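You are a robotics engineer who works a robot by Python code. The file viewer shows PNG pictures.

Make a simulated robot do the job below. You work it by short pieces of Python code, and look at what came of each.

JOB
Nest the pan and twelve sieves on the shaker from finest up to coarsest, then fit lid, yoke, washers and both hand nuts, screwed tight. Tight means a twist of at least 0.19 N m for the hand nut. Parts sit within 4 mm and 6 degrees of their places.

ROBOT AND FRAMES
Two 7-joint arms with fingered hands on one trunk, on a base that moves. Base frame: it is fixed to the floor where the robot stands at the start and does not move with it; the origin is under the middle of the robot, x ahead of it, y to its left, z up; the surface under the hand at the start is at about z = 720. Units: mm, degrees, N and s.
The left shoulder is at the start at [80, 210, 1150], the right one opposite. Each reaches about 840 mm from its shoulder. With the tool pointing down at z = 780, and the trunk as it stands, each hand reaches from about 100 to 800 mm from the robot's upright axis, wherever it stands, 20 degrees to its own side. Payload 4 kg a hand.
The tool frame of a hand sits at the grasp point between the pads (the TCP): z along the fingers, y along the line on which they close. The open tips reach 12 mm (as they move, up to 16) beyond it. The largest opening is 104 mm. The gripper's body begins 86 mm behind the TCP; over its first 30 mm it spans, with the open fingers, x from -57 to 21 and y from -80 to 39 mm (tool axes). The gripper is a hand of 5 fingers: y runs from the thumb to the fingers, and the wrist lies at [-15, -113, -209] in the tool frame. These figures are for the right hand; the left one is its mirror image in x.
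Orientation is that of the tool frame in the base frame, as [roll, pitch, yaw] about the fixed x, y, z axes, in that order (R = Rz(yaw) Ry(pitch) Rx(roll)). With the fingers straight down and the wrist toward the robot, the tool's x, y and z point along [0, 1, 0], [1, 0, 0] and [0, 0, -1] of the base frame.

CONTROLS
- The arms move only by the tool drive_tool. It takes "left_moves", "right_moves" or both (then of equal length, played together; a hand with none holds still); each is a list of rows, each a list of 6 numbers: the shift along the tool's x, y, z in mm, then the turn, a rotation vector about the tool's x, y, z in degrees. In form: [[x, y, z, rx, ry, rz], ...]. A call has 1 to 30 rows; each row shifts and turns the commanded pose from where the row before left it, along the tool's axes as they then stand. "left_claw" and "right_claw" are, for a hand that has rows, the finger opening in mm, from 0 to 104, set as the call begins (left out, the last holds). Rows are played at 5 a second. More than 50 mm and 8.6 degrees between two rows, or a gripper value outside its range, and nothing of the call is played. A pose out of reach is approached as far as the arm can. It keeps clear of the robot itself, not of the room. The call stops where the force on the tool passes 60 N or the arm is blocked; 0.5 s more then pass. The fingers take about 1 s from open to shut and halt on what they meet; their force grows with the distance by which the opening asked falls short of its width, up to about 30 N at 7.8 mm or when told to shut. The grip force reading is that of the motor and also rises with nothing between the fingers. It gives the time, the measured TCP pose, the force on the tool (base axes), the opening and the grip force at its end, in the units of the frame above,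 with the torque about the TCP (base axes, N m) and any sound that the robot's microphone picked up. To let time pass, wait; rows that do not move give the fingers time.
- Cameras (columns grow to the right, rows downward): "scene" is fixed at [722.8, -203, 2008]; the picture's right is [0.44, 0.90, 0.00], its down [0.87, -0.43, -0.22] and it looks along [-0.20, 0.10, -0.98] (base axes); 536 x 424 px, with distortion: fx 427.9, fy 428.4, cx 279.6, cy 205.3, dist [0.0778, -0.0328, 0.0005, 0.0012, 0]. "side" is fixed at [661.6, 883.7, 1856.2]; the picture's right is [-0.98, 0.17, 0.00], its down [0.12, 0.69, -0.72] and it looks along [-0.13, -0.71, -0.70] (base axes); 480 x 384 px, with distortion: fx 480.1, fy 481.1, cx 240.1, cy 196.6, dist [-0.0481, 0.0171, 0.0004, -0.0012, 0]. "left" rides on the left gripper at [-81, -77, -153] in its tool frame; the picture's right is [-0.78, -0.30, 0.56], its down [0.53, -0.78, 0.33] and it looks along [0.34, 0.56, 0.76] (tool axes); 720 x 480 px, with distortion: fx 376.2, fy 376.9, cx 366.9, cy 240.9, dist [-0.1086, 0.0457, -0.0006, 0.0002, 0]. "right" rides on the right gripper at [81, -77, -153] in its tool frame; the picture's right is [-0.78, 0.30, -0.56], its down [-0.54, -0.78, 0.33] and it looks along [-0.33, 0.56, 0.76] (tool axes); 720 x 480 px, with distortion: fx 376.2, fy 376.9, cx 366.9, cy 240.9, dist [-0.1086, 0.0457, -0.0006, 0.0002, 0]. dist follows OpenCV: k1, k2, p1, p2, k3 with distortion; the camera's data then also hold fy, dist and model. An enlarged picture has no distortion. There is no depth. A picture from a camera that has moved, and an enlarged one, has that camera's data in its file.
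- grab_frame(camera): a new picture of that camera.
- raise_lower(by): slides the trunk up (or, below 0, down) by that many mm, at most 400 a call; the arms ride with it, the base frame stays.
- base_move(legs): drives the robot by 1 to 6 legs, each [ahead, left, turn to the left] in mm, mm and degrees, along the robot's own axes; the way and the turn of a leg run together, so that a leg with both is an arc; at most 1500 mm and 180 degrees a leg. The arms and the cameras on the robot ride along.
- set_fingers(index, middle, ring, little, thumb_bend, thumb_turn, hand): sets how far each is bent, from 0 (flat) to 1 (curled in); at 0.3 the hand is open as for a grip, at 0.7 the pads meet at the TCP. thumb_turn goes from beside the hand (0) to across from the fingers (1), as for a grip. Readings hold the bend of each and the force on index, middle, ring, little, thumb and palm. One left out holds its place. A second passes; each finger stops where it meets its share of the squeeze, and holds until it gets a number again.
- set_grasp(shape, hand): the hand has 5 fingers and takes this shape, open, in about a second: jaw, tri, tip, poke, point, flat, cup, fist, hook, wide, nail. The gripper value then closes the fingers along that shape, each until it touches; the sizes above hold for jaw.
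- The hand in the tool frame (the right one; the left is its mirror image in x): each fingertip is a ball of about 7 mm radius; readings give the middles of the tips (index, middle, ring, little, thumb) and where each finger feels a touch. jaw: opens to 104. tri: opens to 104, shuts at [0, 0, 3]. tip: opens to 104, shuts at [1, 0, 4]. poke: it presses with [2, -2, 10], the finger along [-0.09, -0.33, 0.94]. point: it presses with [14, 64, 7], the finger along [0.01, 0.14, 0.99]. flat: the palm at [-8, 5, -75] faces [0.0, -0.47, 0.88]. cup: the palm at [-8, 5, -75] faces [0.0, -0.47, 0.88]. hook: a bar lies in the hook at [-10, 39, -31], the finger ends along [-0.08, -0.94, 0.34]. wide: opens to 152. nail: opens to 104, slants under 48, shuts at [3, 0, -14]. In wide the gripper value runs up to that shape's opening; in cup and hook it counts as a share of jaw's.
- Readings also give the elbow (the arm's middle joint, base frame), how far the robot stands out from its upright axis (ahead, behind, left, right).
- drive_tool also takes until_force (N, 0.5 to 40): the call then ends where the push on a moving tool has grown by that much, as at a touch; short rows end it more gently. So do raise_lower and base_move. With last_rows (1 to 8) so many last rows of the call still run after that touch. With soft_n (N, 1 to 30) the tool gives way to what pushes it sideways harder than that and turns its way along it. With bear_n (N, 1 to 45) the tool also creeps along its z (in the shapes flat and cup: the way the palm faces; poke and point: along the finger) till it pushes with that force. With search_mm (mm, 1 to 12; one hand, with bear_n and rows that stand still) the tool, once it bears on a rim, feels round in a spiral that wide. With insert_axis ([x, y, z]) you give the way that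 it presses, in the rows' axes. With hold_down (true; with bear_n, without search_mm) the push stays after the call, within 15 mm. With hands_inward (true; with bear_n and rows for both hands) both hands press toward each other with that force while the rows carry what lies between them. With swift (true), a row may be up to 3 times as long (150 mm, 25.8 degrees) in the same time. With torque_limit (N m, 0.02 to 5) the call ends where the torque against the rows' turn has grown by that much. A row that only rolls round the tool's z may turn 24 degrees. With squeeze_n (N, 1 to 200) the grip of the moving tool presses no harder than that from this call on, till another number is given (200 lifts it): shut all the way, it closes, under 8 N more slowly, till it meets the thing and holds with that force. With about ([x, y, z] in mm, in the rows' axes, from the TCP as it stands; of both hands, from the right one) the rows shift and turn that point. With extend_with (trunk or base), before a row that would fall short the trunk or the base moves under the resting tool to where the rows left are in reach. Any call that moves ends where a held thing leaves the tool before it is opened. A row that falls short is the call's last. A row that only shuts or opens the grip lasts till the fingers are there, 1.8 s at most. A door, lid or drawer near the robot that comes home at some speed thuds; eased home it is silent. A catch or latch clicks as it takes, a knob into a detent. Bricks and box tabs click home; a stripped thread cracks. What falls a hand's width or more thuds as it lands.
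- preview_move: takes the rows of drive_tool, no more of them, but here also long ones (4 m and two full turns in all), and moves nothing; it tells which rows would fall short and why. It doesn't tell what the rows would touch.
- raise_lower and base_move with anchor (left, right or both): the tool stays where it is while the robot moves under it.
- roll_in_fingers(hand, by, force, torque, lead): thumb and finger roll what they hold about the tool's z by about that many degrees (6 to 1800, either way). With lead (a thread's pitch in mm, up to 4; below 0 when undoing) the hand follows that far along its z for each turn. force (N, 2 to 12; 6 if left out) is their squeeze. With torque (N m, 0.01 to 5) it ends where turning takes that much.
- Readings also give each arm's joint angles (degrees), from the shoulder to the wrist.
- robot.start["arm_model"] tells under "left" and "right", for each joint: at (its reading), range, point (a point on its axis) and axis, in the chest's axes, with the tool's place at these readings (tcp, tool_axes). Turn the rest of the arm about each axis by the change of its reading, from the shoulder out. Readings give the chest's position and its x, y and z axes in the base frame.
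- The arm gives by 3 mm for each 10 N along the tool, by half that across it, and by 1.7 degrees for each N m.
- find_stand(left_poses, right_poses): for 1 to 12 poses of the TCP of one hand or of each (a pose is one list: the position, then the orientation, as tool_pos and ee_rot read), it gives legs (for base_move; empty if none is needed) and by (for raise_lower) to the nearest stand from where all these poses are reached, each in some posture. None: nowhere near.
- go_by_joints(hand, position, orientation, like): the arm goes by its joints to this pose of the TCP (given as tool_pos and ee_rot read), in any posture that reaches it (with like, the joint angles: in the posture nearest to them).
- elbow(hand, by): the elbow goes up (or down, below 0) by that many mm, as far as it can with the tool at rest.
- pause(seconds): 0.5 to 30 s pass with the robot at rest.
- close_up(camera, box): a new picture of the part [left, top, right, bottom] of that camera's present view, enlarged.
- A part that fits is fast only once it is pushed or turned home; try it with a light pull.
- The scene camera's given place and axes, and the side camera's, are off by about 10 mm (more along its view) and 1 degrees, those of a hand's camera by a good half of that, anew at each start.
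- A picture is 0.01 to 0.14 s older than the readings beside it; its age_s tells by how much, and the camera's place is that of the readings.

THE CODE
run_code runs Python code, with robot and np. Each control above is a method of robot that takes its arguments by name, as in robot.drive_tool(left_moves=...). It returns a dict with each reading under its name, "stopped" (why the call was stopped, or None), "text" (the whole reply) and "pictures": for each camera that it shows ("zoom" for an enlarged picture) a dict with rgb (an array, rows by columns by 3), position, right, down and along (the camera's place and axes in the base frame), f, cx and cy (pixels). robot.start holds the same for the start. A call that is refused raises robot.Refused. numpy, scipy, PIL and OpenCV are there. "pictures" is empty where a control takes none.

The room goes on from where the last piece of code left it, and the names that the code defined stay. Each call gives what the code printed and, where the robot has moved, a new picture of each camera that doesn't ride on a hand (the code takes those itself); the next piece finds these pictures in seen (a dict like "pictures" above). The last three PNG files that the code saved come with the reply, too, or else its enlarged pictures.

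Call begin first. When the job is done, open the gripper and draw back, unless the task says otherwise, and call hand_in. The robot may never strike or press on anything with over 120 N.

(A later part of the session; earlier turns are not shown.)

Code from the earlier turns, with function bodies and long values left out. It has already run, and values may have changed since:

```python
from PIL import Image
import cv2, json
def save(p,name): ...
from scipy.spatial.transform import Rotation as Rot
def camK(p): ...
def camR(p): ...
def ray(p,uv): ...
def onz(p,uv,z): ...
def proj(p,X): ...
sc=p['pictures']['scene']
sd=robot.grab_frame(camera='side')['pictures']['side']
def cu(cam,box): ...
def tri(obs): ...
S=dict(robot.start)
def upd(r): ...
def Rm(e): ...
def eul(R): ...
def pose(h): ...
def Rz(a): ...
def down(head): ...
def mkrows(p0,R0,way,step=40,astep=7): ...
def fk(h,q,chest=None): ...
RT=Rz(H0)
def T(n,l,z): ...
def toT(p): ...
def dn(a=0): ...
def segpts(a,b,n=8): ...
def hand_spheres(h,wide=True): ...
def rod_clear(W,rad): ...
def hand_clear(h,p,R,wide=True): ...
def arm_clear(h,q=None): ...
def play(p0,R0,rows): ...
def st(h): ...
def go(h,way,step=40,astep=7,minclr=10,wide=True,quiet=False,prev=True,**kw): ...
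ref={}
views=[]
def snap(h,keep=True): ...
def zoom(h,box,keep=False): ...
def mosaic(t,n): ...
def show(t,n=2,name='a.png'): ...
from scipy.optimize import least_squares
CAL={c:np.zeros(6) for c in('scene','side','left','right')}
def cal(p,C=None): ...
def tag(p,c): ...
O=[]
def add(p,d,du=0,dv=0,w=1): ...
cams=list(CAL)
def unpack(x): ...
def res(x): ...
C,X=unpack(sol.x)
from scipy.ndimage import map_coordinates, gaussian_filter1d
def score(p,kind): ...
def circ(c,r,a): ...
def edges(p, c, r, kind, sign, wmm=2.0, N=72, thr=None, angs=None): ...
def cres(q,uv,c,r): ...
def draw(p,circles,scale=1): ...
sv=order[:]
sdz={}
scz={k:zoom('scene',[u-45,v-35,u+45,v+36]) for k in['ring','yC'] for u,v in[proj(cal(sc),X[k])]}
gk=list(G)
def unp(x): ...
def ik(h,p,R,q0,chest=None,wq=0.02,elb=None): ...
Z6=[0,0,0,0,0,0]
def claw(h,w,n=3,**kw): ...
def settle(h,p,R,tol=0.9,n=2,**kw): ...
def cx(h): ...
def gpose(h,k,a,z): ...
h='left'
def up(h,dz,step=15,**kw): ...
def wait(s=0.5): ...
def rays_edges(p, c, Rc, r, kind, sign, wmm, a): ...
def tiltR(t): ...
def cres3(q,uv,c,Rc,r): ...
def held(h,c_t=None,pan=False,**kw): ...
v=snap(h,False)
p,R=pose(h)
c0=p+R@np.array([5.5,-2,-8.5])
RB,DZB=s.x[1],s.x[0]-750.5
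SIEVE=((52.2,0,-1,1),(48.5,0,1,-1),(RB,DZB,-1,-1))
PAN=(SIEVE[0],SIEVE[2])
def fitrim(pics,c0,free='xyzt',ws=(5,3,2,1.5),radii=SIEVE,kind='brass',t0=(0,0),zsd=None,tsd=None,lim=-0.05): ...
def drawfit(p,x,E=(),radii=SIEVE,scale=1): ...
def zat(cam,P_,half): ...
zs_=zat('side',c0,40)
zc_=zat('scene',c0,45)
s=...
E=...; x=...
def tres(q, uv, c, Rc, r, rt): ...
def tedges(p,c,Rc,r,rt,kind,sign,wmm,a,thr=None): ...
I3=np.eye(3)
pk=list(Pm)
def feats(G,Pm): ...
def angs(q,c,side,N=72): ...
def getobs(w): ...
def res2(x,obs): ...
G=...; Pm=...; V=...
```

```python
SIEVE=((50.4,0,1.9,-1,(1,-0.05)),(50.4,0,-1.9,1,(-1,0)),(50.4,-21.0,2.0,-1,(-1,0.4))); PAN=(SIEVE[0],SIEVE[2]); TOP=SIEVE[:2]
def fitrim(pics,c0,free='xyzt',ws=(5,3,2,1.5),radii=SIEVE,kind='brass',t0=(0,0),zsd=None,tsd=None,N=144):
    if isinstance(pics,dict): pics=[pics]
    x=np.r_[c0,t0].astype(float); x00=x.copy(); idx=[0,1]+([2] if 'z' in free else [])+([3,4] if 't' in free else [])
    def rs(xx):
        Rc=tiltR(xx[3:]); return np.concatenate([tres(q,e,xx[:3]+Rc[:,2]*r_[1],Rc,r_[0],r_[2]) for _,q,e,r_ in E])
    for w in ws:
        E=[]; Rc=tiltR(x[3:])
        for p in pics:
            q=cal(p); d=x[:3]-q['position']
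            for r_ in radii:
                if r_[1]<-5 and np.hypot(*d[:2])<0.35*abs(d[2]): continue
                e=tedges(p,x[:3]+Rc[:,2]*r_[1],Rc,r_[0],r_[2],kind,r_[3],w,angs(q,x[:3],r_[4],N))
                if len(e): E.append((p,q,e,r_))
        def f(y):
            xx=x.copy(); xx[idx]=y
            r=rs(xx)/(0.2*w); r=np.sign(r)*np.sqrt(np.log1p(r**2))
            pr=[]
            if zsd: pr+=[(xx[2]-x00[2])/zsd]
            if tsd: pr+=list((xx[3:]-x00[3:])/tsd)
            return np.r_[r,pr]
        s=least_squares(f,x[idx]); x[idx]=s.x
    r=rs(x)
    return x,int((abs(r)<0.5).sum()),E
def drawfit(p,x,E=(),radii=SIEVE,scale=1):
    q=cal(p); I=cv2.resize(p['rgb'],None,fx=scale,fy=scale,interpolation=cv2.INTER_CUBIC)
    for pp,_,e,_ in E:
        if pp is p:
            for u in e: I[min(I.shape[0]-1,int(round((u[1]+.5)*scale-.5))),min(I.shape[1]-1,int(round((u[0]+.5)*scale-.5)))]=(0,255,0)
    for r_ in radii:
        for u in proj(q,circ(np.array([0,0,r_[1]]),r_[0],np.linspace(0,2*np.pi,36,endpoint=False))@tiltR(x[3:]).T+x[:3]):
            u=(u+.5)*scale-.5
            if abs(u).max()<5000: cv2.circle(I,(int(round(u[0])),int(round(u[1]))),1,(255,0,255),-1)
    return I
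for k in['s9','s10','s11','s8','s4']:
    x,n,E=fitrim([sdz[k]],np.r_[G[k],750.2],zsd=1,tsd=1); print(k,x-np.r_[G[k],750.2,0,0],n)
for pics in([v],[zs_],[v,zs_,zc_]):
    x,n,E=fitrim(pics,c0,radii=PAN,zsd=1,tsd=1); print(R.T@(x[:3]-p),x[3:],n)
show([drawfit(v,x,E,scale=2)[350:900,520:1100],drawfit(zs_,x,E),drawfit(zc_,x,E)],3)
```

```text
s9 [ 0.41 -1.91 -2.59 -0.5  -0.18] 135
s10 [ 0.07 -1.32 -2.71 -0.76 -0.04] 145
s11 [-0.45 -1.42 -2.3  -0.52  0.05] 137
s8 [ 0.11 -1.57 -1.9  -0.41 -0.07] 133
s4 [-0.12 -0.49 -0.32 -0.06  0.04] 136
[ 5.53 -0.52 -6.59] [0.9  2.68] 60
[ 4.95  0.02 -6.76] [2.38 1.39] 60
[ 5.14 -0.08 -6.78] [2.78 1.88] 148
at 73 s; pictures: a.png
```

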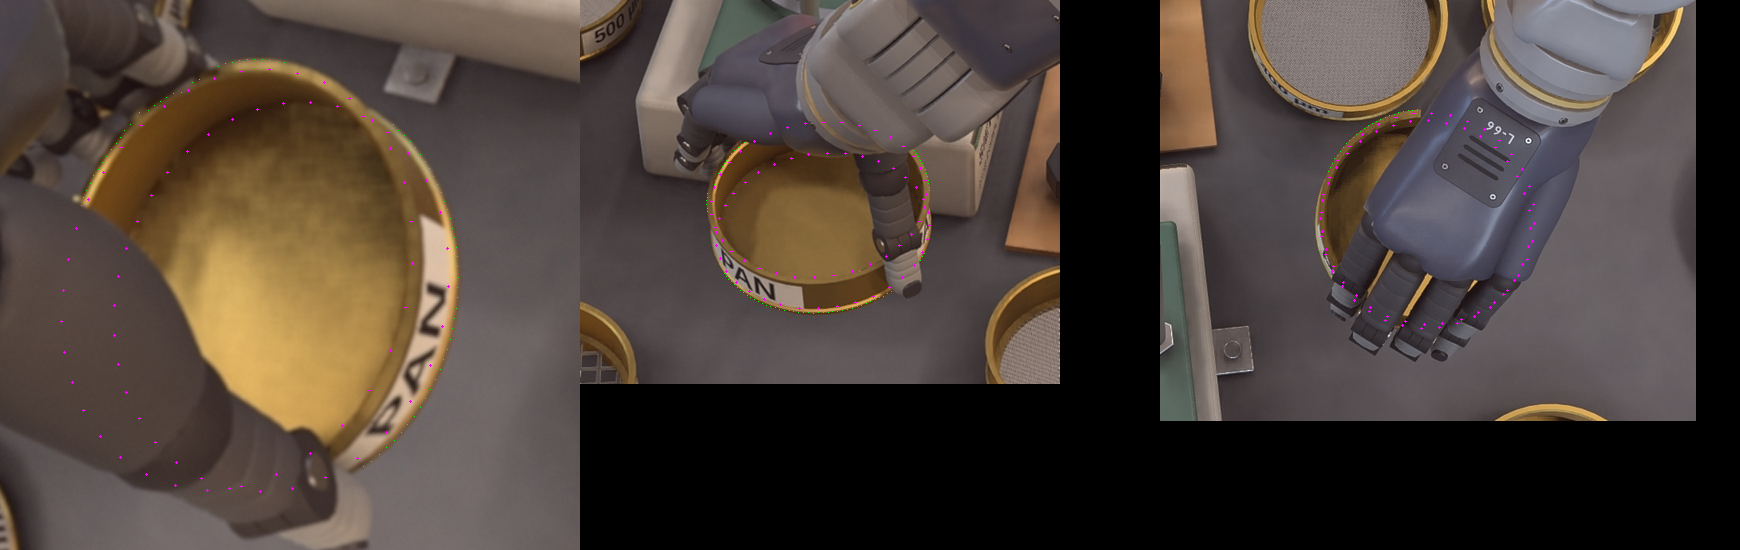

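```python
print(S['left_touch'] if 'left_touch' in S else None, S['left_fingertips'])
_hs=hand_spheres
HOLD={'left':False,'right':False}
def hand_spheres(h,wide=True):
    P_,r_=_hs(h,wide)
    if HOLD[h]: P_=np.vstack([P_,[cx(h),0,5]]); r_=np.r_[r_,53]
    return P_,r_
HOLD['left']=True
CEN=np.r_[G['ring'],0]
def tp(h,n,l,z,a): R=dn(a); return T(n,l,z)-R@np.array([cx(h),0,0]),R
go(h,[tp(h,460,130,855,-25),tp(h,450,-23.6,855,0)],step=25)
go(h,[tp(h,584.6,-23.6,850,0)],step=20); wait()
def held(h,c_t=None,radii=SIEVE,use=('hand','side','scene'),t0=(0,0),draw_=True):
    p,R=pose(h); c0=p+R@(np.array([cx(h),0,-7.]) if c_t is None else c_t)
    pics=[]
    if 'hand' in use: pics.append(snap(h,False))
    if 'side' in use: pics.append(zat('side',c0,42))
    if 'scene' in use: pics.append(zat('scene',c0,48))
    x,n,E=fitrim(pics,c0,radii=radii,zsd=1,tsd=1,t0=t0)
    ax=tiltR(x[3:])[:,2]; bot=x[:3]-ax*28
    print('held: tool',R.T@(x[:3]-p),'axis T',np.degrees(toT(ax))[:2],'inl',n,'bottom T',toT(bot))
    ims=[drawfit(q,x,E,radii) for q in pics]
    if 'hand' in use: ims[0]=cv2.resize(ims[0][130:480,180:660] if h=='left' else ims[0][130:480,60:540],None,fx=1.2,fy=1.2)
    if draw_: show(ims,3)
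    return x,ax,bot,pics
x,ax,bot,pics=held(h,radii=PAN)
for q in pics[:2]:
    xx,n,E=fitrim(q,x[:3],radii=PAN,zsd=0.3,tsd=1,t0=x[3:]); print(toT(xx[:3]),np.degrees(toT(tiltR(xx[3:])[:,2]))[:2],n)
```

```text
[[-6.4, 49.9, -6.7], [11.1, 50.4, 4.1], [24.5, 46.4, -0.5], None, [-0.2, -51.1, -6.2]] [[-5.4, 53.7, 2.8], [10.9, 55.5, 4.1], [27.4, 51.1, -0.1], [42.0, 48.8, -15.0], [0.2, -59.0, 1.7]]
t=75.6 left T[453.74 -29.14 853.  ] head -0.0 zax [-0.1 -0.1] F[-0.6  -0.12 -1.  ] M[0.02, 0.0, -0.04] w92.1 ff[9.1, 3.5, 2.5, 0.0, 14.3, 0.0] q[18.5, 38.7, -107.4, 86.0, -0.4, -74.4, 92.7] armclr [ 184.82 1001.54]
t=77.6 left T[584.22 -29.47 850.9 ] head -0.1 zax [-0.  -0.1] F[-0.23  0.34 -0.7 ] M[-0.05, -0.01, 0.02] w99.7 ff[8.7, 3.8, 1.7, 0.0, 13.4, 0.0] q[7.6, 48.0, -93.1, 63.4, 12.7, -58.6, 81.2] armclr [ 67.95 999.06]
held: tool [ 3.87 -1.7  -7.79] axis T [3.48 1.37] inl 129 bottom T [581.89 -26.82 831.24]
[584.02 -26.38 859.09] [4.02 1.88] 62
[583.89 -26.73 859.2 ] [1.28 1.34] 59
at 78 s; pictures: scene, side, a.png
```

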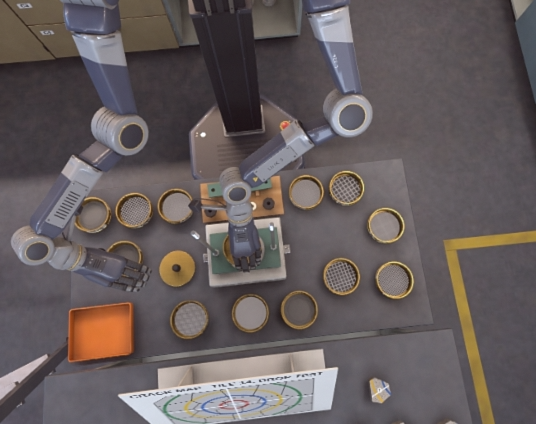

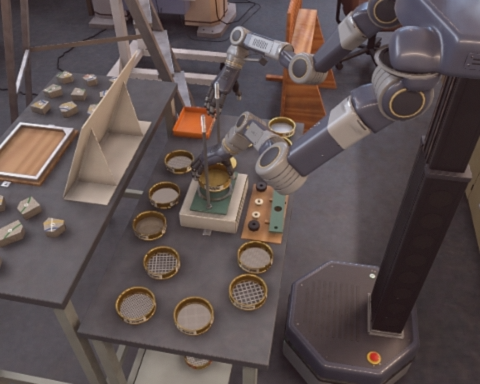

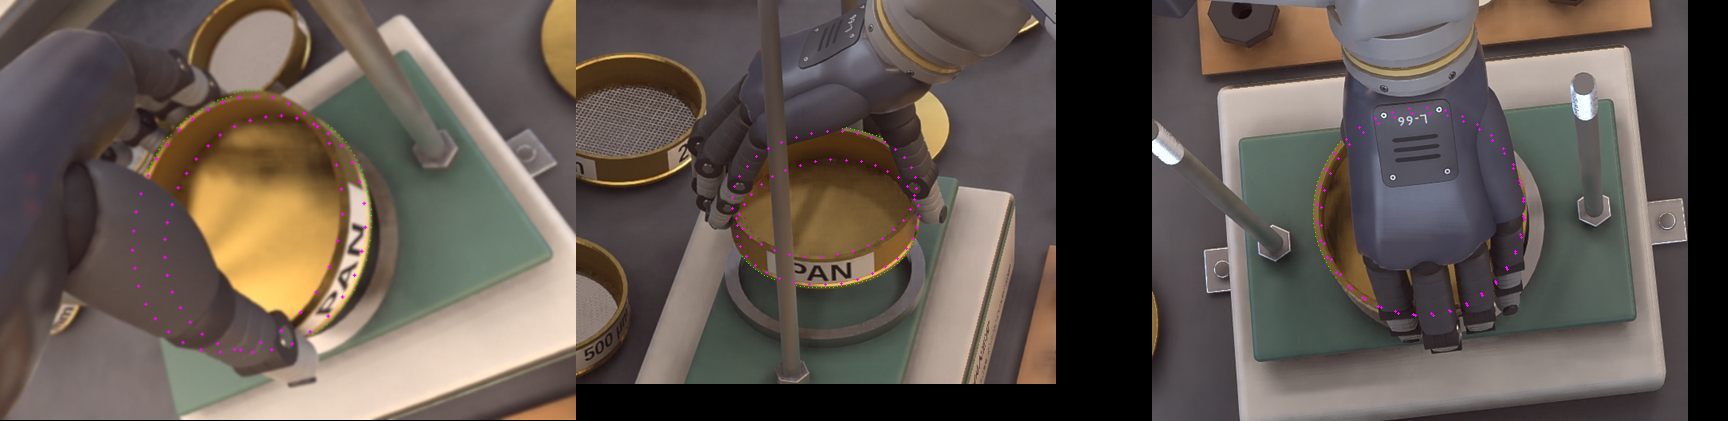

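```python
def align(h,bot,ax,target,gain=1.0,tgain=1.0):
    p,R=pose(h); rv=np.cross(ax,[0,0,1.])*tgain; dR=Rot.from_rotvec(rv).as_matrix()
    p1=bot+(np.array(target)-bot)*np.array([gain,gain,1])+dR@(p-bot)
    rows=mkrows(p,R,[(p1,dR@R)],8,1.5)+[Z6,Z6]
    upd(robot.drive_tool(**{h+'_moves':rows}))
align(h,bot,ax,CEN+[0,0,812]); print(st(h))
x,ax,bot,pics=held(h,radii=PAN)
```

```text
t=79.2 left T[584.71 -27.36 831.9 ] head -0.1 zax [3.6 1.1] F[-0.32 -0.01 -1.4 ] M[-0.04, 0.01, 0.03] w99.7 ff[8.6, 3.8, 1.7, 0.0, 13.4, 0.0] q[5.9, 46.1, -95.2, 60.0, 6.1, -56.6, 86.8] armclr [ 78.92 972.07]
held: tool [ 4.48  0.37 -8.99] axis T [ 0.35 -0.66] inl 133 bottom T [584.35 -22.74 812.98]
at 79 s; pictures: scene, side, a.png
```

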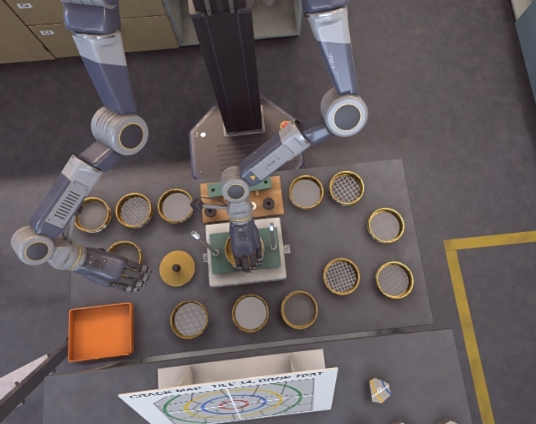

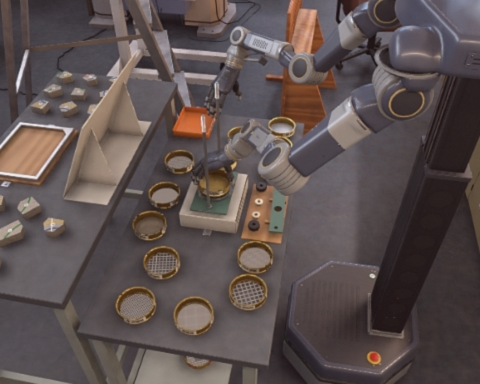

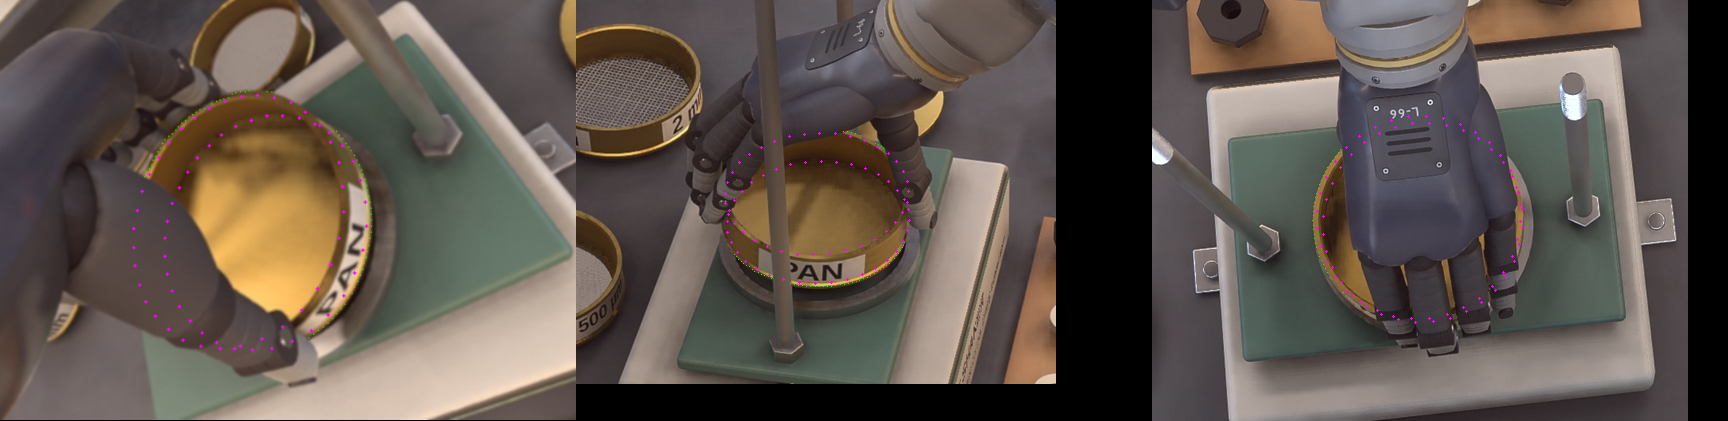

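```python
def rel(h,d,step=2,extra=0,**kw):
    p,R=pose(h); rows=mkrows(p,R,[(p+np.array(d,float),R)],step,5)+[Z6]*extra
    if 'claw' in kw: kw[h+'_claw']=kw.pop('claw')
    return upd(robot.drive_tool(**{h+'_moves':rows},**kw))
r=rel(h,T(0,-0.5,-22),step=1.5,until_force=4); print(st(h)); print([l for l in r['text'].split('\n') if 'sound' in l])
wait(); print(st(h),S['left_mean force'])
x,ax,bot,pics=held(h,radii=PAN)
```

```text
STOPPED: stopped in row 10 (left hand): the force on the tool changed by as much as was asked; the commanded pose now lies on the row's line, as far along as the tool got
t=81.7 left T[585.08 -28.08 821.3 ] head -0.3 zax [3.4 1.2] F[ 0.02  0.22 -0.1 ] M[0.03, 0.08, -0.02] w99.7 ff[8.5, 3.9, 1.9, 0.0, 13.3, 0.0] q[4.8, 45.4, -94.7, 57.6, 5.7, -54.9, 87.2] armclr [ 78.37 962.55]
[]
t=82.2 left T[585.14 -27.95 821.3 ] head -0.2 zax [3.4 1.2] F[ 0.16 -1.01  0.1 ] M[0.05, 0.05, 0.03] w99.7 ff[8.6, 3.9, 1.8, 0.1, 13.4, 0.0] q[4.8, 45.4, -94.7, 57.6, 5.7, -54.9, 87.2] armclr [ 78.37 962.55] [0.27, -0.1, 0.1]
held: tool [ 4.71  1.1  -8.55] axis T [ 0.87 -1.3 ] inl 125 bottom T [585.32 -22.79 802.  ]
at 82 s; pictures: scene, side, a.png
```

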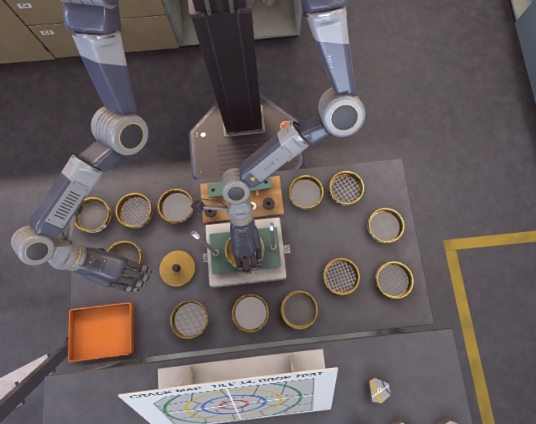

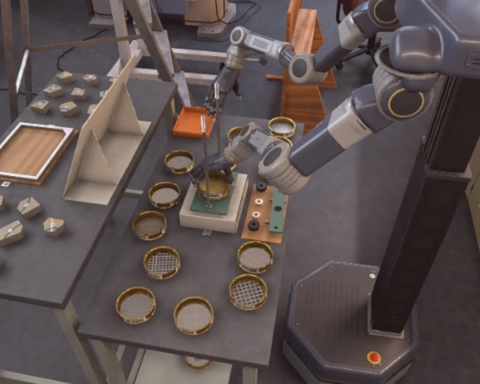

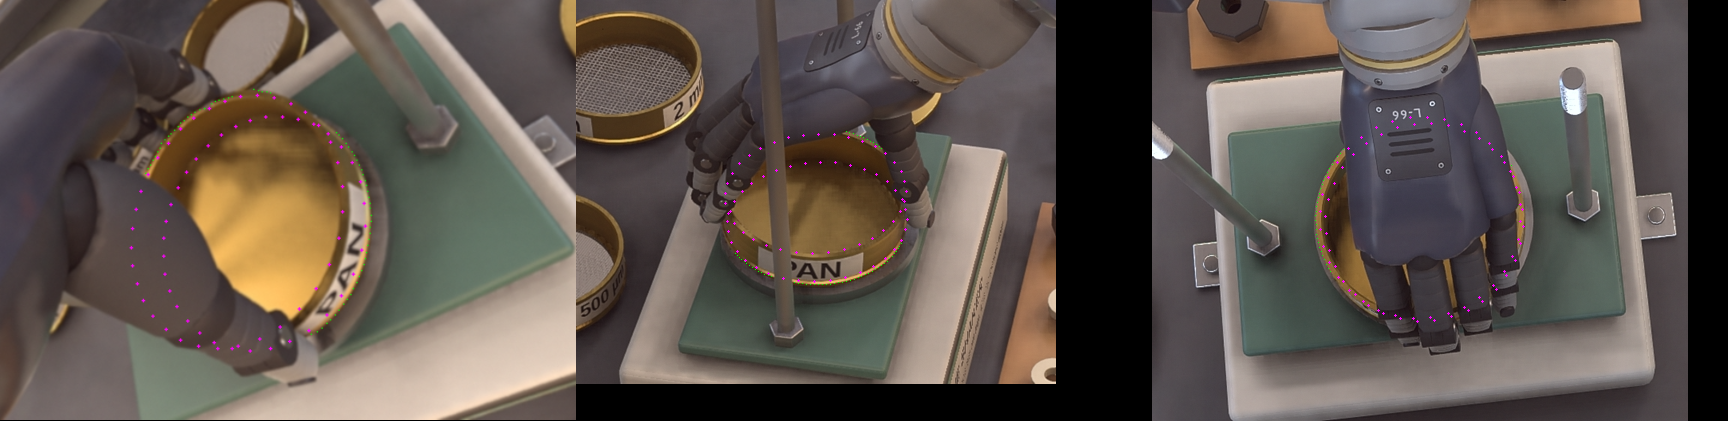

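```python
from scipy.ndimage import gaussian_filter
def ortho(p,c,half,z,res=0.25):
    q=cal(p); n=int(half/res); g=np.arange(-n,n+1)*res
    NN,LL=np.meshgrid(g,g,indexing='ij')  # rows: +n downward, columns: +l rightward (as in the scene picture)
    W=(np.c_[NN.ravel()+c[0],LL.ravel()+c[1],np.full(NN.size,z)])@RT.T
    uv=proj(q,W).reshape(NN.shape+(2,)).astype(np.float32)
    return cv2.remap(p['rgb'],uv[...,0],uv[...,1],cv2.INTER_CUBIC)
def zscan(p1,p2,c,half,zr,res=0.5):
    out=[]
    for z in zr:
        a_=gaussian_filter(ortho(p1,c,half,z,res).astype(float),(2,2,0)); b_=gaussian_filter(ortho(p2,c,half,z,res).astype(float),(2,2,0))
        a_-=gaussian_filter(a_,(8,8,0)); b_-=gaussian_filter(b_,(8,8,0))
        out.append((a_*b_).sum()/np.sqrt((a_**2).sum()*(b_**2).sum()))
    i=int(np.argmax(out)); return zr[i],round(out[i],2)
# tab on table at left of shaker, plate corner, board corner
for nm,pp,c,zr in[('tab',(views[10],scz['ring']),(584,98),np.arange(712,735,.5)),('tab',(views[11],views[10]),(584,98),np.arange(712,735,.5)),('plate',(views[2],scz['ring']),(530,-120),np.arange(788,808,.5)),('plate',(views[7],sdz['ring']),(530,72),np.arange(788,808,.5)),('table',(views[8],views[9]),(500,-290),np.arange(710,735,.5)),('table',(views[10],views[11]),(560,290),np.arange(710,735,.5))]:
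    print(nm,zscan(*pp,c,14 if nm!='table' else 25,zr))
z=zat('left',CEN+T(-20,-45,808),70); z2=zat('side',CEN+[0,0,815],40)
show([z,cv2.resize(z2['rgb'],None,fx=1.5,fy=1.5,interpolation=cv2.INTER_CUBIC)])
```

```text
tab (np.float64(722.0), np.float64(0.55))
tab (np.float64(725.0), np.float64(0.87))
plate (np.float64(788.0), np.float64(0.74))
plate (np.float64(799.0), np.float64(0.32))
table (np.float64(718.5), np.float64(0.79))
table (np.float64(721.5), np.float64(0.5))
at 82 s; pictures: a.png
```

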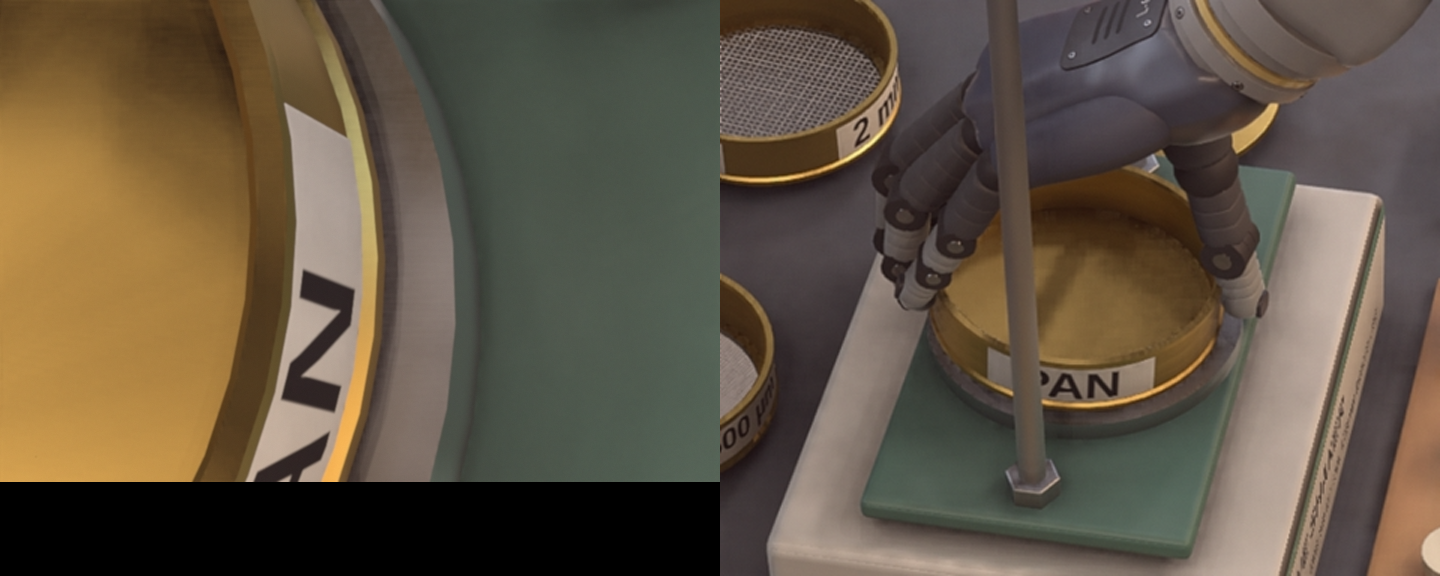

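```python
r=upd(robot.drive_tool(left_moves=[Z6]*5,bear_n=5)); print(st(h)); print(r['text'].split('\n')[:6])
r=claw(h,122,n=4); HOLD[h]=False; print(st(h))
p,R=pose(h); go(h,[(p+[0,0,45],R)],step=12); wait()
def stack(h,z,radii=SIEVE,use=('hand','side','scene'),draw_=True,name='a.png'):
    c0=CEN+[0,0,z]; pics=[]
    if 'hand' in use: pics.append(snap(h,False))
    if 'side' in use: pics.append(zat('side',c0,42))
    if 'scene' in use: pics.append(zat('scene',c0,48))
    x,n,E=fitrim(pics,c0,radii=radii,zsd=2,tsd=1.5,ws=(4,2.5,1.5)); ax=tiltR(x[3:])[:,2]
    print('stack top T',toT(x[:3]),'axis',np.degrees(toT(ax))[:2],'inl',n)
    ims=[drawfit(q,x,E,radii) for q in pics]
    if draw_: show(ims,3,name)
    return x
go(h,[tp(h,450,0,880,0)],step=25); wait()
xs=stack(h,829,PAN)
```

```text
t=83.5 left T[585.31 -28.1  820.8 ] head -0.2 zax [3.4 1.2] F[-0.9   0.41  3.9 ] M[0.09, 0.17, 0.03] w99.6 ff[8.5, 3.7, 1.6, 0.0, 14.2, 0.0] q[4.6, 45.4, -94.6, 57.3, 5.8, -54.7, 87.1] armclr [ 78.33 962.49]
['time: 83.5', 'left_tool_pos: [538.4, -231.3, 820.8]', 'left_ee_rot: [176.6, -1.2, 69.4]', 'left_contact_force: [-0.7, 0.7, 3.9]', 'left_mean force: [0.05, -0.29, 2.78]', 'left_torque: [0.09, 0.17, 0.03]']
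t=86.7 left T[586.61 -26.44 822.3 ] head -0.2 zax [3.6 1.1] F[-0.2  -1.46  0.  ] M[-0.02, 0.03, -0.05] w124.3 ff[0.1, 0.0, 0.0, 0.0, 0.0, 0.0] q[5.1, 45.2, -94.8, 57.8, 5.3, -55.0, 87.3] armclr [ 78.78 962.12]
t=87.8 left T[584.11 -26.62 863.8 ] head -0.2 zax [3.6 1.1] F[-0.7  -0.69  0.5 ] M[0.0, -0.02, -0.01] w124.3 ff[0.0, 0.0, 0.1, 0.0, 0.0, 0.0] q[8.8, 47.3, -93.6, 66.7, 7.3, -61.4, 83.2] armclr [  78.52 1005.17]
t=90.6 left T[450.85  -6.84 878.7 ] head 0.5 zax [-0.1  0.3] F[ 0.48 -1.    0.3 ] M[0.0, 0.01, 0.01] w124.3 ff[0.0, 0.0, 0.0, 0.0, 0.0, 0.0] q[26.1, 39.1, -109.6, 93.4, -0.5, -77.7, 89.1] armclr [ 185.88 1026.41]
stack top T [584.88 -23.53 826.15] axis [ 3.23 -1.79] inl 174
at 91 s; pictures: scene, side
```

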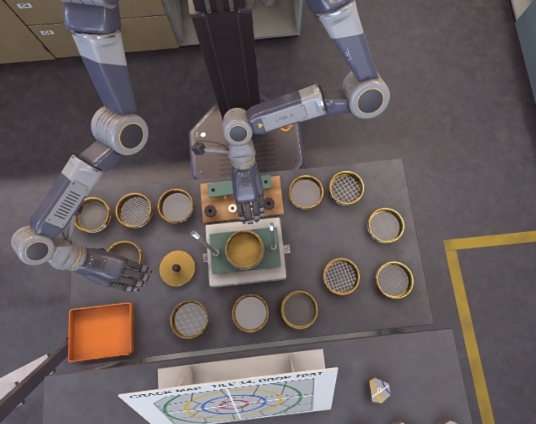

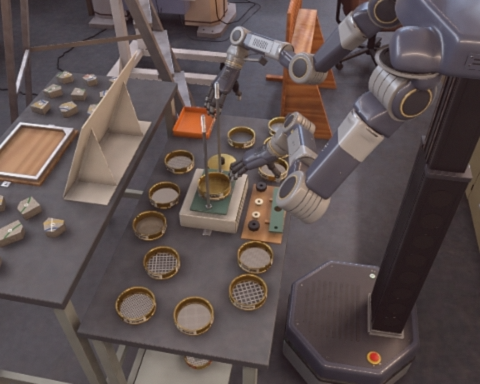

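```python
c0=CEN+[0,0,815]
z1=zat('left',c0,100); z2=zat('side',c0,40); z3=zat('scene',c0,45)
for pics in([z1],[z2],[z3],[z1,z2,z3]):
    x,n,E=fitrim(pics,xs[:3],radii=PAN,zsd=1,tsd=3,ws=(3,2,1.5),t0=xs[3:]); print(toT(x[:3]),np.degrees(toT(tiltR(x[3:])[:,2]))[:2],n)
big=lambda z,s=1.5: cv2.resize(z['rgb'] if isinstance(z,dict) else z,None,fx=s,fy=s,interpolation=cv2.INTER_CUBIC)
show([z1,big(z2),big(z3,1.3)],3,'b.png')
```

```text
[582.7  -23.36 826.89] [ 3.93 -0.46] 71
[585.3  -25.6  825.11] [ 1.08 -1.79] 90
[585.1  -23.3  825.71] [ 5.58 -1.67] 74
[584.94 -23.62 825.65] [ 4.29 -2.14] 169
at 91 s; pictures: none, as the robot has not moved
```

View /workdir/runs/start0/b.png

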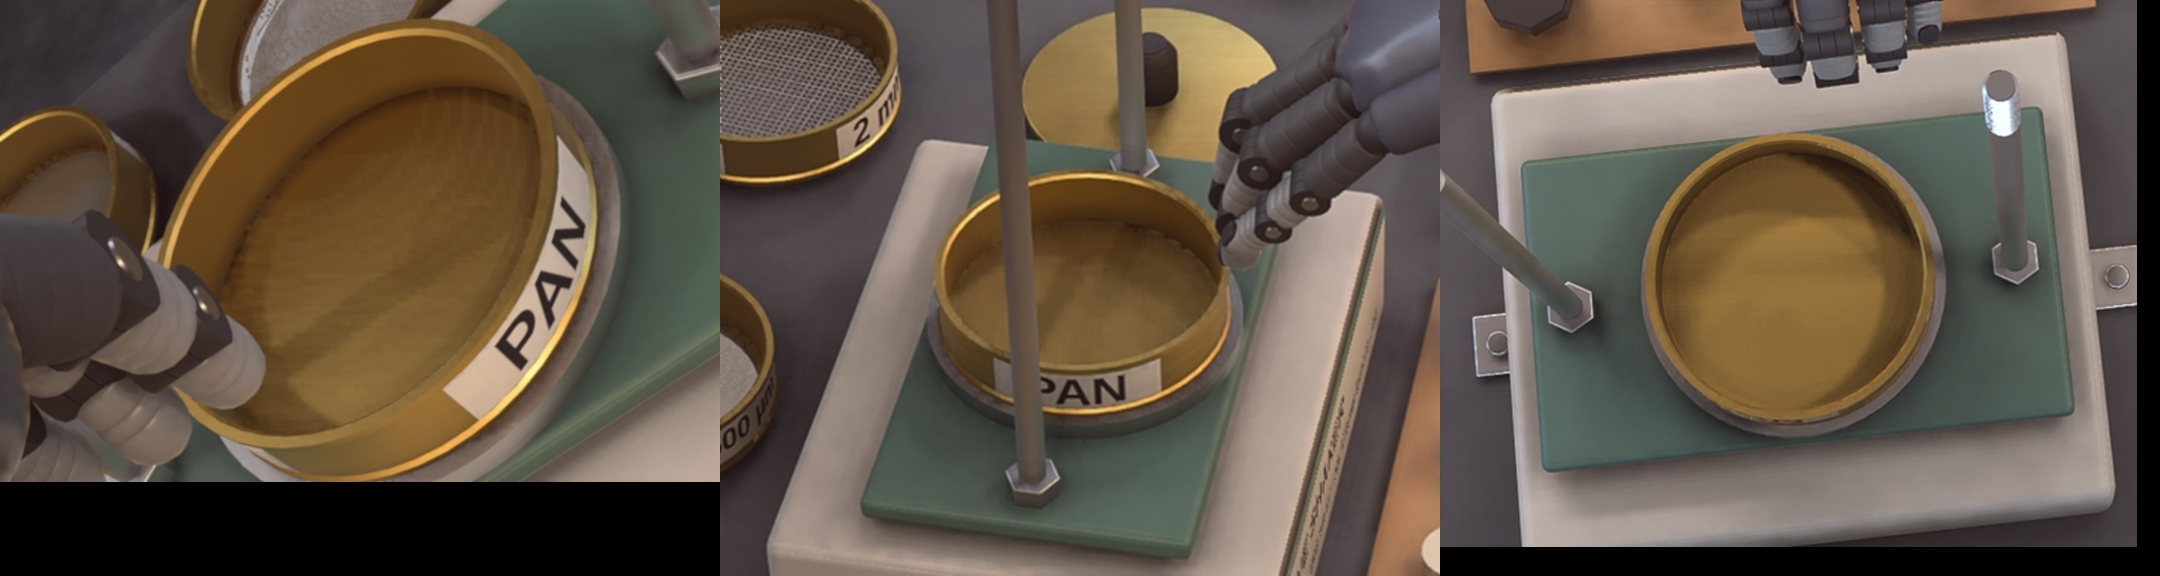

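```python
import os,glob
print(os.getcwd(), sorted(glob.glob('*.png'))[-12:], [(f,os.path.getmtime(f)) for f in('a.png','b.png')])
print(show, Image)
```

```text
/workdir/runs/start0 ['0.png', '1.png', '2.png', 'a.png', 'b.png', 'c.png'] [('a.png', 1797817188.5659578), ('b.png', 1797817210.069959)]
at 91 s; pictures: none, as the robot has not moved
```

```python
def show(t,n=2,name='a.png'):
    I=mosaic(t,n); s=min(1,1900/max(I.shape[:2]))
    if s<1: I=cv2.resize(I,None,fx=s,fy=s,interpolation=cv2.INTER_AREA)
    Image.fromarray(I).save(name)
def Rtool(ax,a): return Rot.from_euler(ax,a,degrees=True).as_matrix()
Rl=dn(-15)@Rtool('x',-25)
print(toT(Rl[:,2]), toT(T(410,50,820)+Rl@np.array([-81,-77,-153])), toT(T(410,50,820)+Rl@np.array([0,-68,0])))
```

```text
[ 0.41 -0.11 -0.91] [259.17   6.56 926.12] [350.47  65.95 791.26]
at 91 s; pictures: none, as the robot has not moved
```

```python
go(h,[(T(420,50,880),dn(-10)),(T(410,50,815),Rl)],step=20,astep=5); wait()
z1=zat('left',c0,75)
for rad in(PAN,):
    x,n,E=fitrim([z1],xs[:3],radii=rad,zsd=1,tsd=3,ws=(3,2,1.5),t0=xs[3:]); print(toT(x[:3]),np.degrees(toT(tiltR(x[3:])[:,2]))[:2],n)
x,n,E=fitrim([z1,z2,z3],xs[:3],radii=PAN,zsd=1,tsd=3,ws=(3,2,1.5),t0=xs[3:]); print(toT(x[:3]),np.degrees(toT(tiltR(x[3:])[:,2]))[:2],n)
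show([big(z1,1.3),drawfit(z1,x,E,scale=1.3)])
```

```text
t=95.5 left T[411.3   50.11 817.9 ] head -15.4 zax [23.2 -6.5] F[ 0.51 -0.23  0.6 ] M[0.01, -0.01, 0.0] w124.1 ff[0.0, 0.1, 0.0, 0.0, 0.1, 0.0] q[7.9, -29.6, -20.1, 86.0, -8.8, 3.6, -2.4] armclr [293.49 896.82]
[591.88 -23.76 823.89] [ 1.35 -0.2 ] 89
[584.96 -23.35 826.31] [ 2.23 -0.73] 187
at 96 s; pictures: scene, side, a.png
```

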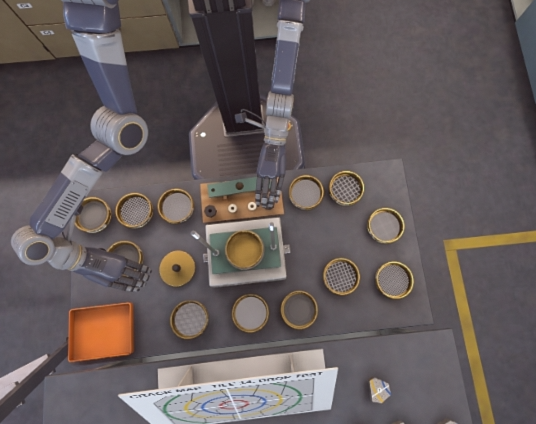

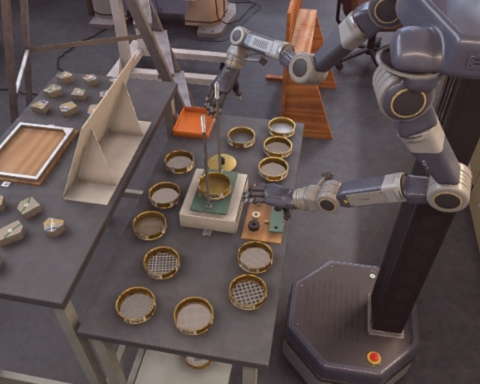

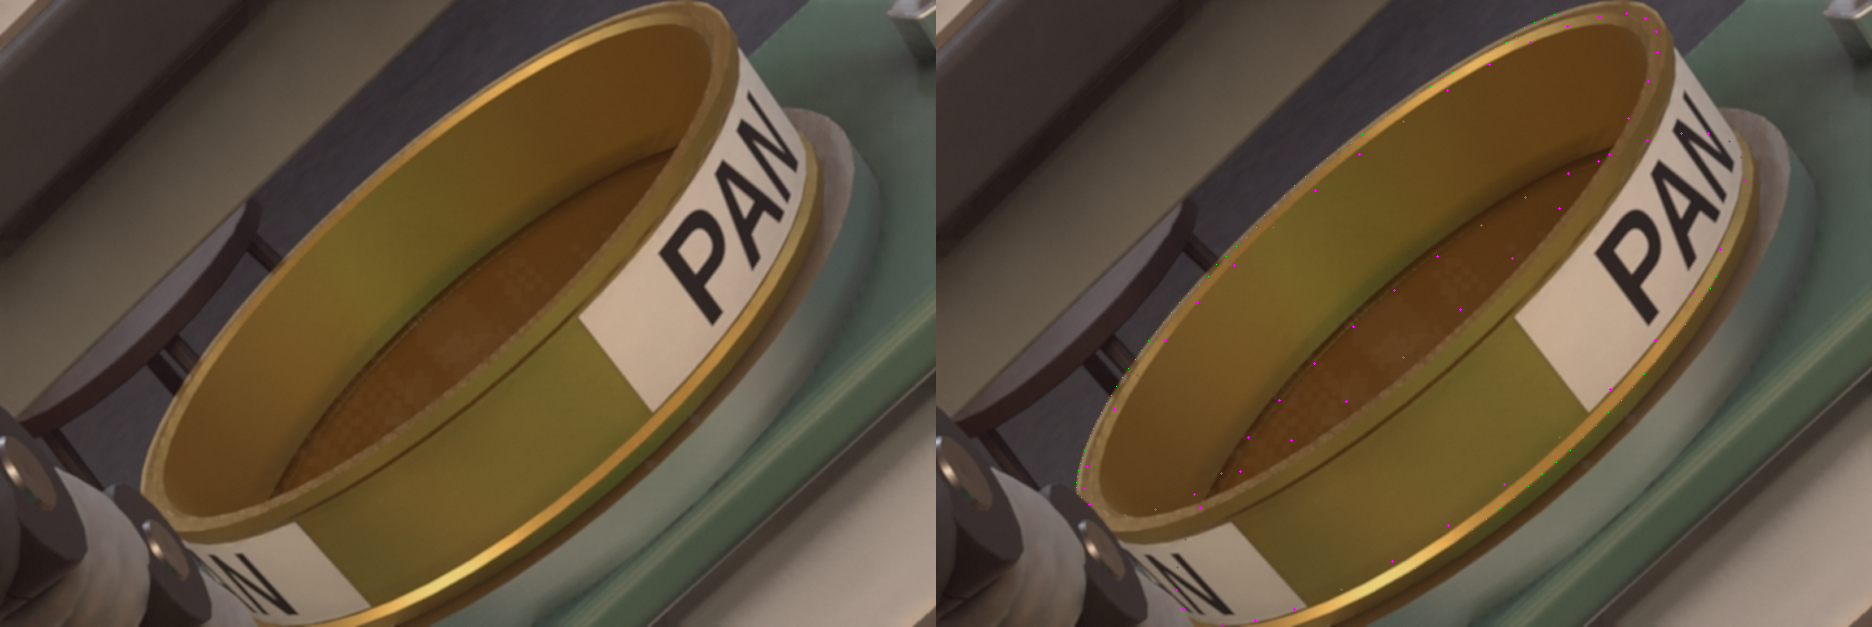

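```python
q=cal(z1); c=CEN+[0,0,825.5]
e1=tedges(z1,c,I3,50.4,1.9,'brass',-1,3,angs(q,c,(1,-0.05),144))
e2=tedges(z1,c,I3,50.4,-1.9,'green',1,3,angs(q,c,(-1,0.5),144),thr=1.5)
e3=tedges(z1,c-[0,0,20],I3,50.4,2,'brass',-1,3,angs(q,c,(-1,0.3),144),thr=4)
qs=cal(z2); e4=tedges(z2,c,I3,50.4,1.9,'brass',-1,3,angs(qs,c,(1,-0.05),144)); e5=tedges(z2,c-[0,0,20],I3,50.4,2,'brass',-1,3,angs(qs,c,(-1,0.3),144))
qc=cal(z3); e6=tedges(z3,c,I3,50.4,1.9,'brass',-1,3,angs(qc,c,(1,-0.3),144))
def f(y):
    Rc=tiltR(y[3:5]); c=y[:3]; cb=c+Rc[:,2]*y[5]; c1=c+q['down']*y[6]+q['right']*y[7]; cb1=c1+Rc[:,2]*y[5]
    return np.r_[tres(q,e1,c1,Rc,50.4,1.9),tres(q,e2,c1,Rc,50.4,-1.9),tres(q,e3,cb1,Rc,50.4,2),tres(qs,e4,c,Rc,50.4,1.9),tres(qs,e5,cb,Rc,50.4,2),tres(qc,e6,c,Rc,50.4,1.9),y[6:]*0.3]
s=least_squares(f,np.r_[c,0,0,-20,0,0],loss='cauchy',f_scale=0.3); print(toT(s.x[:3]),s.x[3:],np.median(abs(s.fun)))
I=drawfit(z1,np.r_[s.x[:3]+q['down']*s.x[6]+q['right']*s.x[7],s.x[3:5]],[(z1,0,e,0) for e in(e1,e2,e3)],radii=((50.4,0),(50.4,s.x[5])),scale=2)
show([I],1)
```

```text
[584.33 -23.33 824.88] [ -0.11  -0.44 -17.12   0.71  -0.26] 0.15561161392446854
at 96 s; pictures: a.png
```

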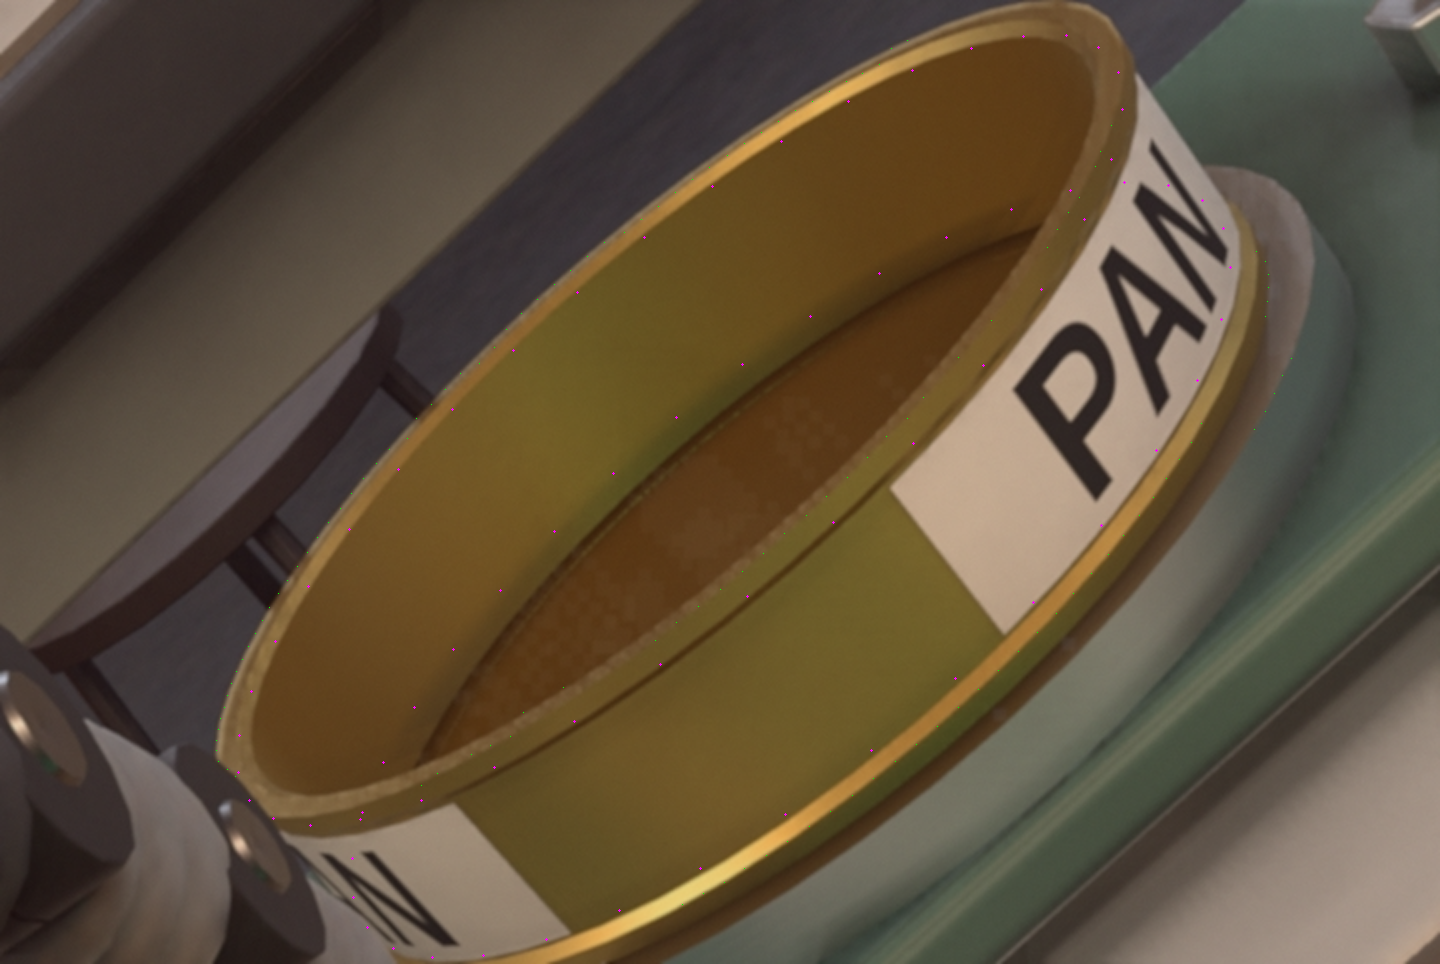

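```python
ZT=[824.9]
go('left',[(T(400,80,900),dn(-10)),(T(400,300,1000),dn(0))],step=35)
def above(h,k,a,zc=860,via=()):
    p,R=gpose(h,k,a,790)
    go(h,list(via)+[(np.r_[p[:2],zc],R),(p,R)],step=28); wait(0.5)
    v=snap(h,False); x,n,E=fitrim([v],np.r_[G[k],750.2],free='xy',radii=TOP,ws=(3,2,1.5))
    print(k,'seen offset',toT(x[:3]-np.r_[G[k],750.2])[:2],n,'pos err',toT(pose(h)[0]-p))
    return v,x,E
def grab(h,k,a,z=742,sq=14):
    p,R=gpose(h,k,a,z)
    r=go(h,[(p+[0,0,22],R)],step=12,quiet=True); wait(0.5)
    r=go(h,[(p,R)],step=8,until_force=6,quiet=True)
    if r['stopped']: print(st(h)); raise Exception('touch on the way down')
    wait(0.5); print('err',toT(pose(h)[0]-p))
    claw(h,80,n=6,squeeze_n=sq); print(st(h)); print(S.get(h+'_touch'))
    HOLD[h]=True
    up(h,16,step=4,quiet=True)
h='right'
v,x,E=above(h,'s1',0,via=[(T(520,-400,920),dn(30))])
show([drawfit(v,x,E,TOP)],1)
```

```text
t=98.7 left T[396.41 300.67 998.8 ] head 0.1 zax [0.1 0. ] F[-0.26  0.12  1.  ] M[-0.02, -0.05, 0.01] w124.1 ff[0.0, 0.1, 0.0, 0.0, 0.0, 0.0] q[27.9, -11.2, 8.9, 126.6, 22.8, -84.3, -32.2] armclr [335.69 999.39]
t=101.9 right T[ 416.29 -469.23  788.7 ] head -0.0 zax [0.  0.1] F[0.27 0.42 0.6 ] M[0.0, -0.03, 0.03] w122.1 ff[0.0, 0.0, 0.0, 0.0, 0.1, 0.1] q[9.3, 11.7, 61.0, 69.2, 27.5, -64.3, -80.4] armclr [336.96 936.47]
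s1 seen offset [ 0.74 -0.16] 99 pos err [-1.21 -1.44 -0.9 ]
at 102 s; pictures: scene, side, a.png
```

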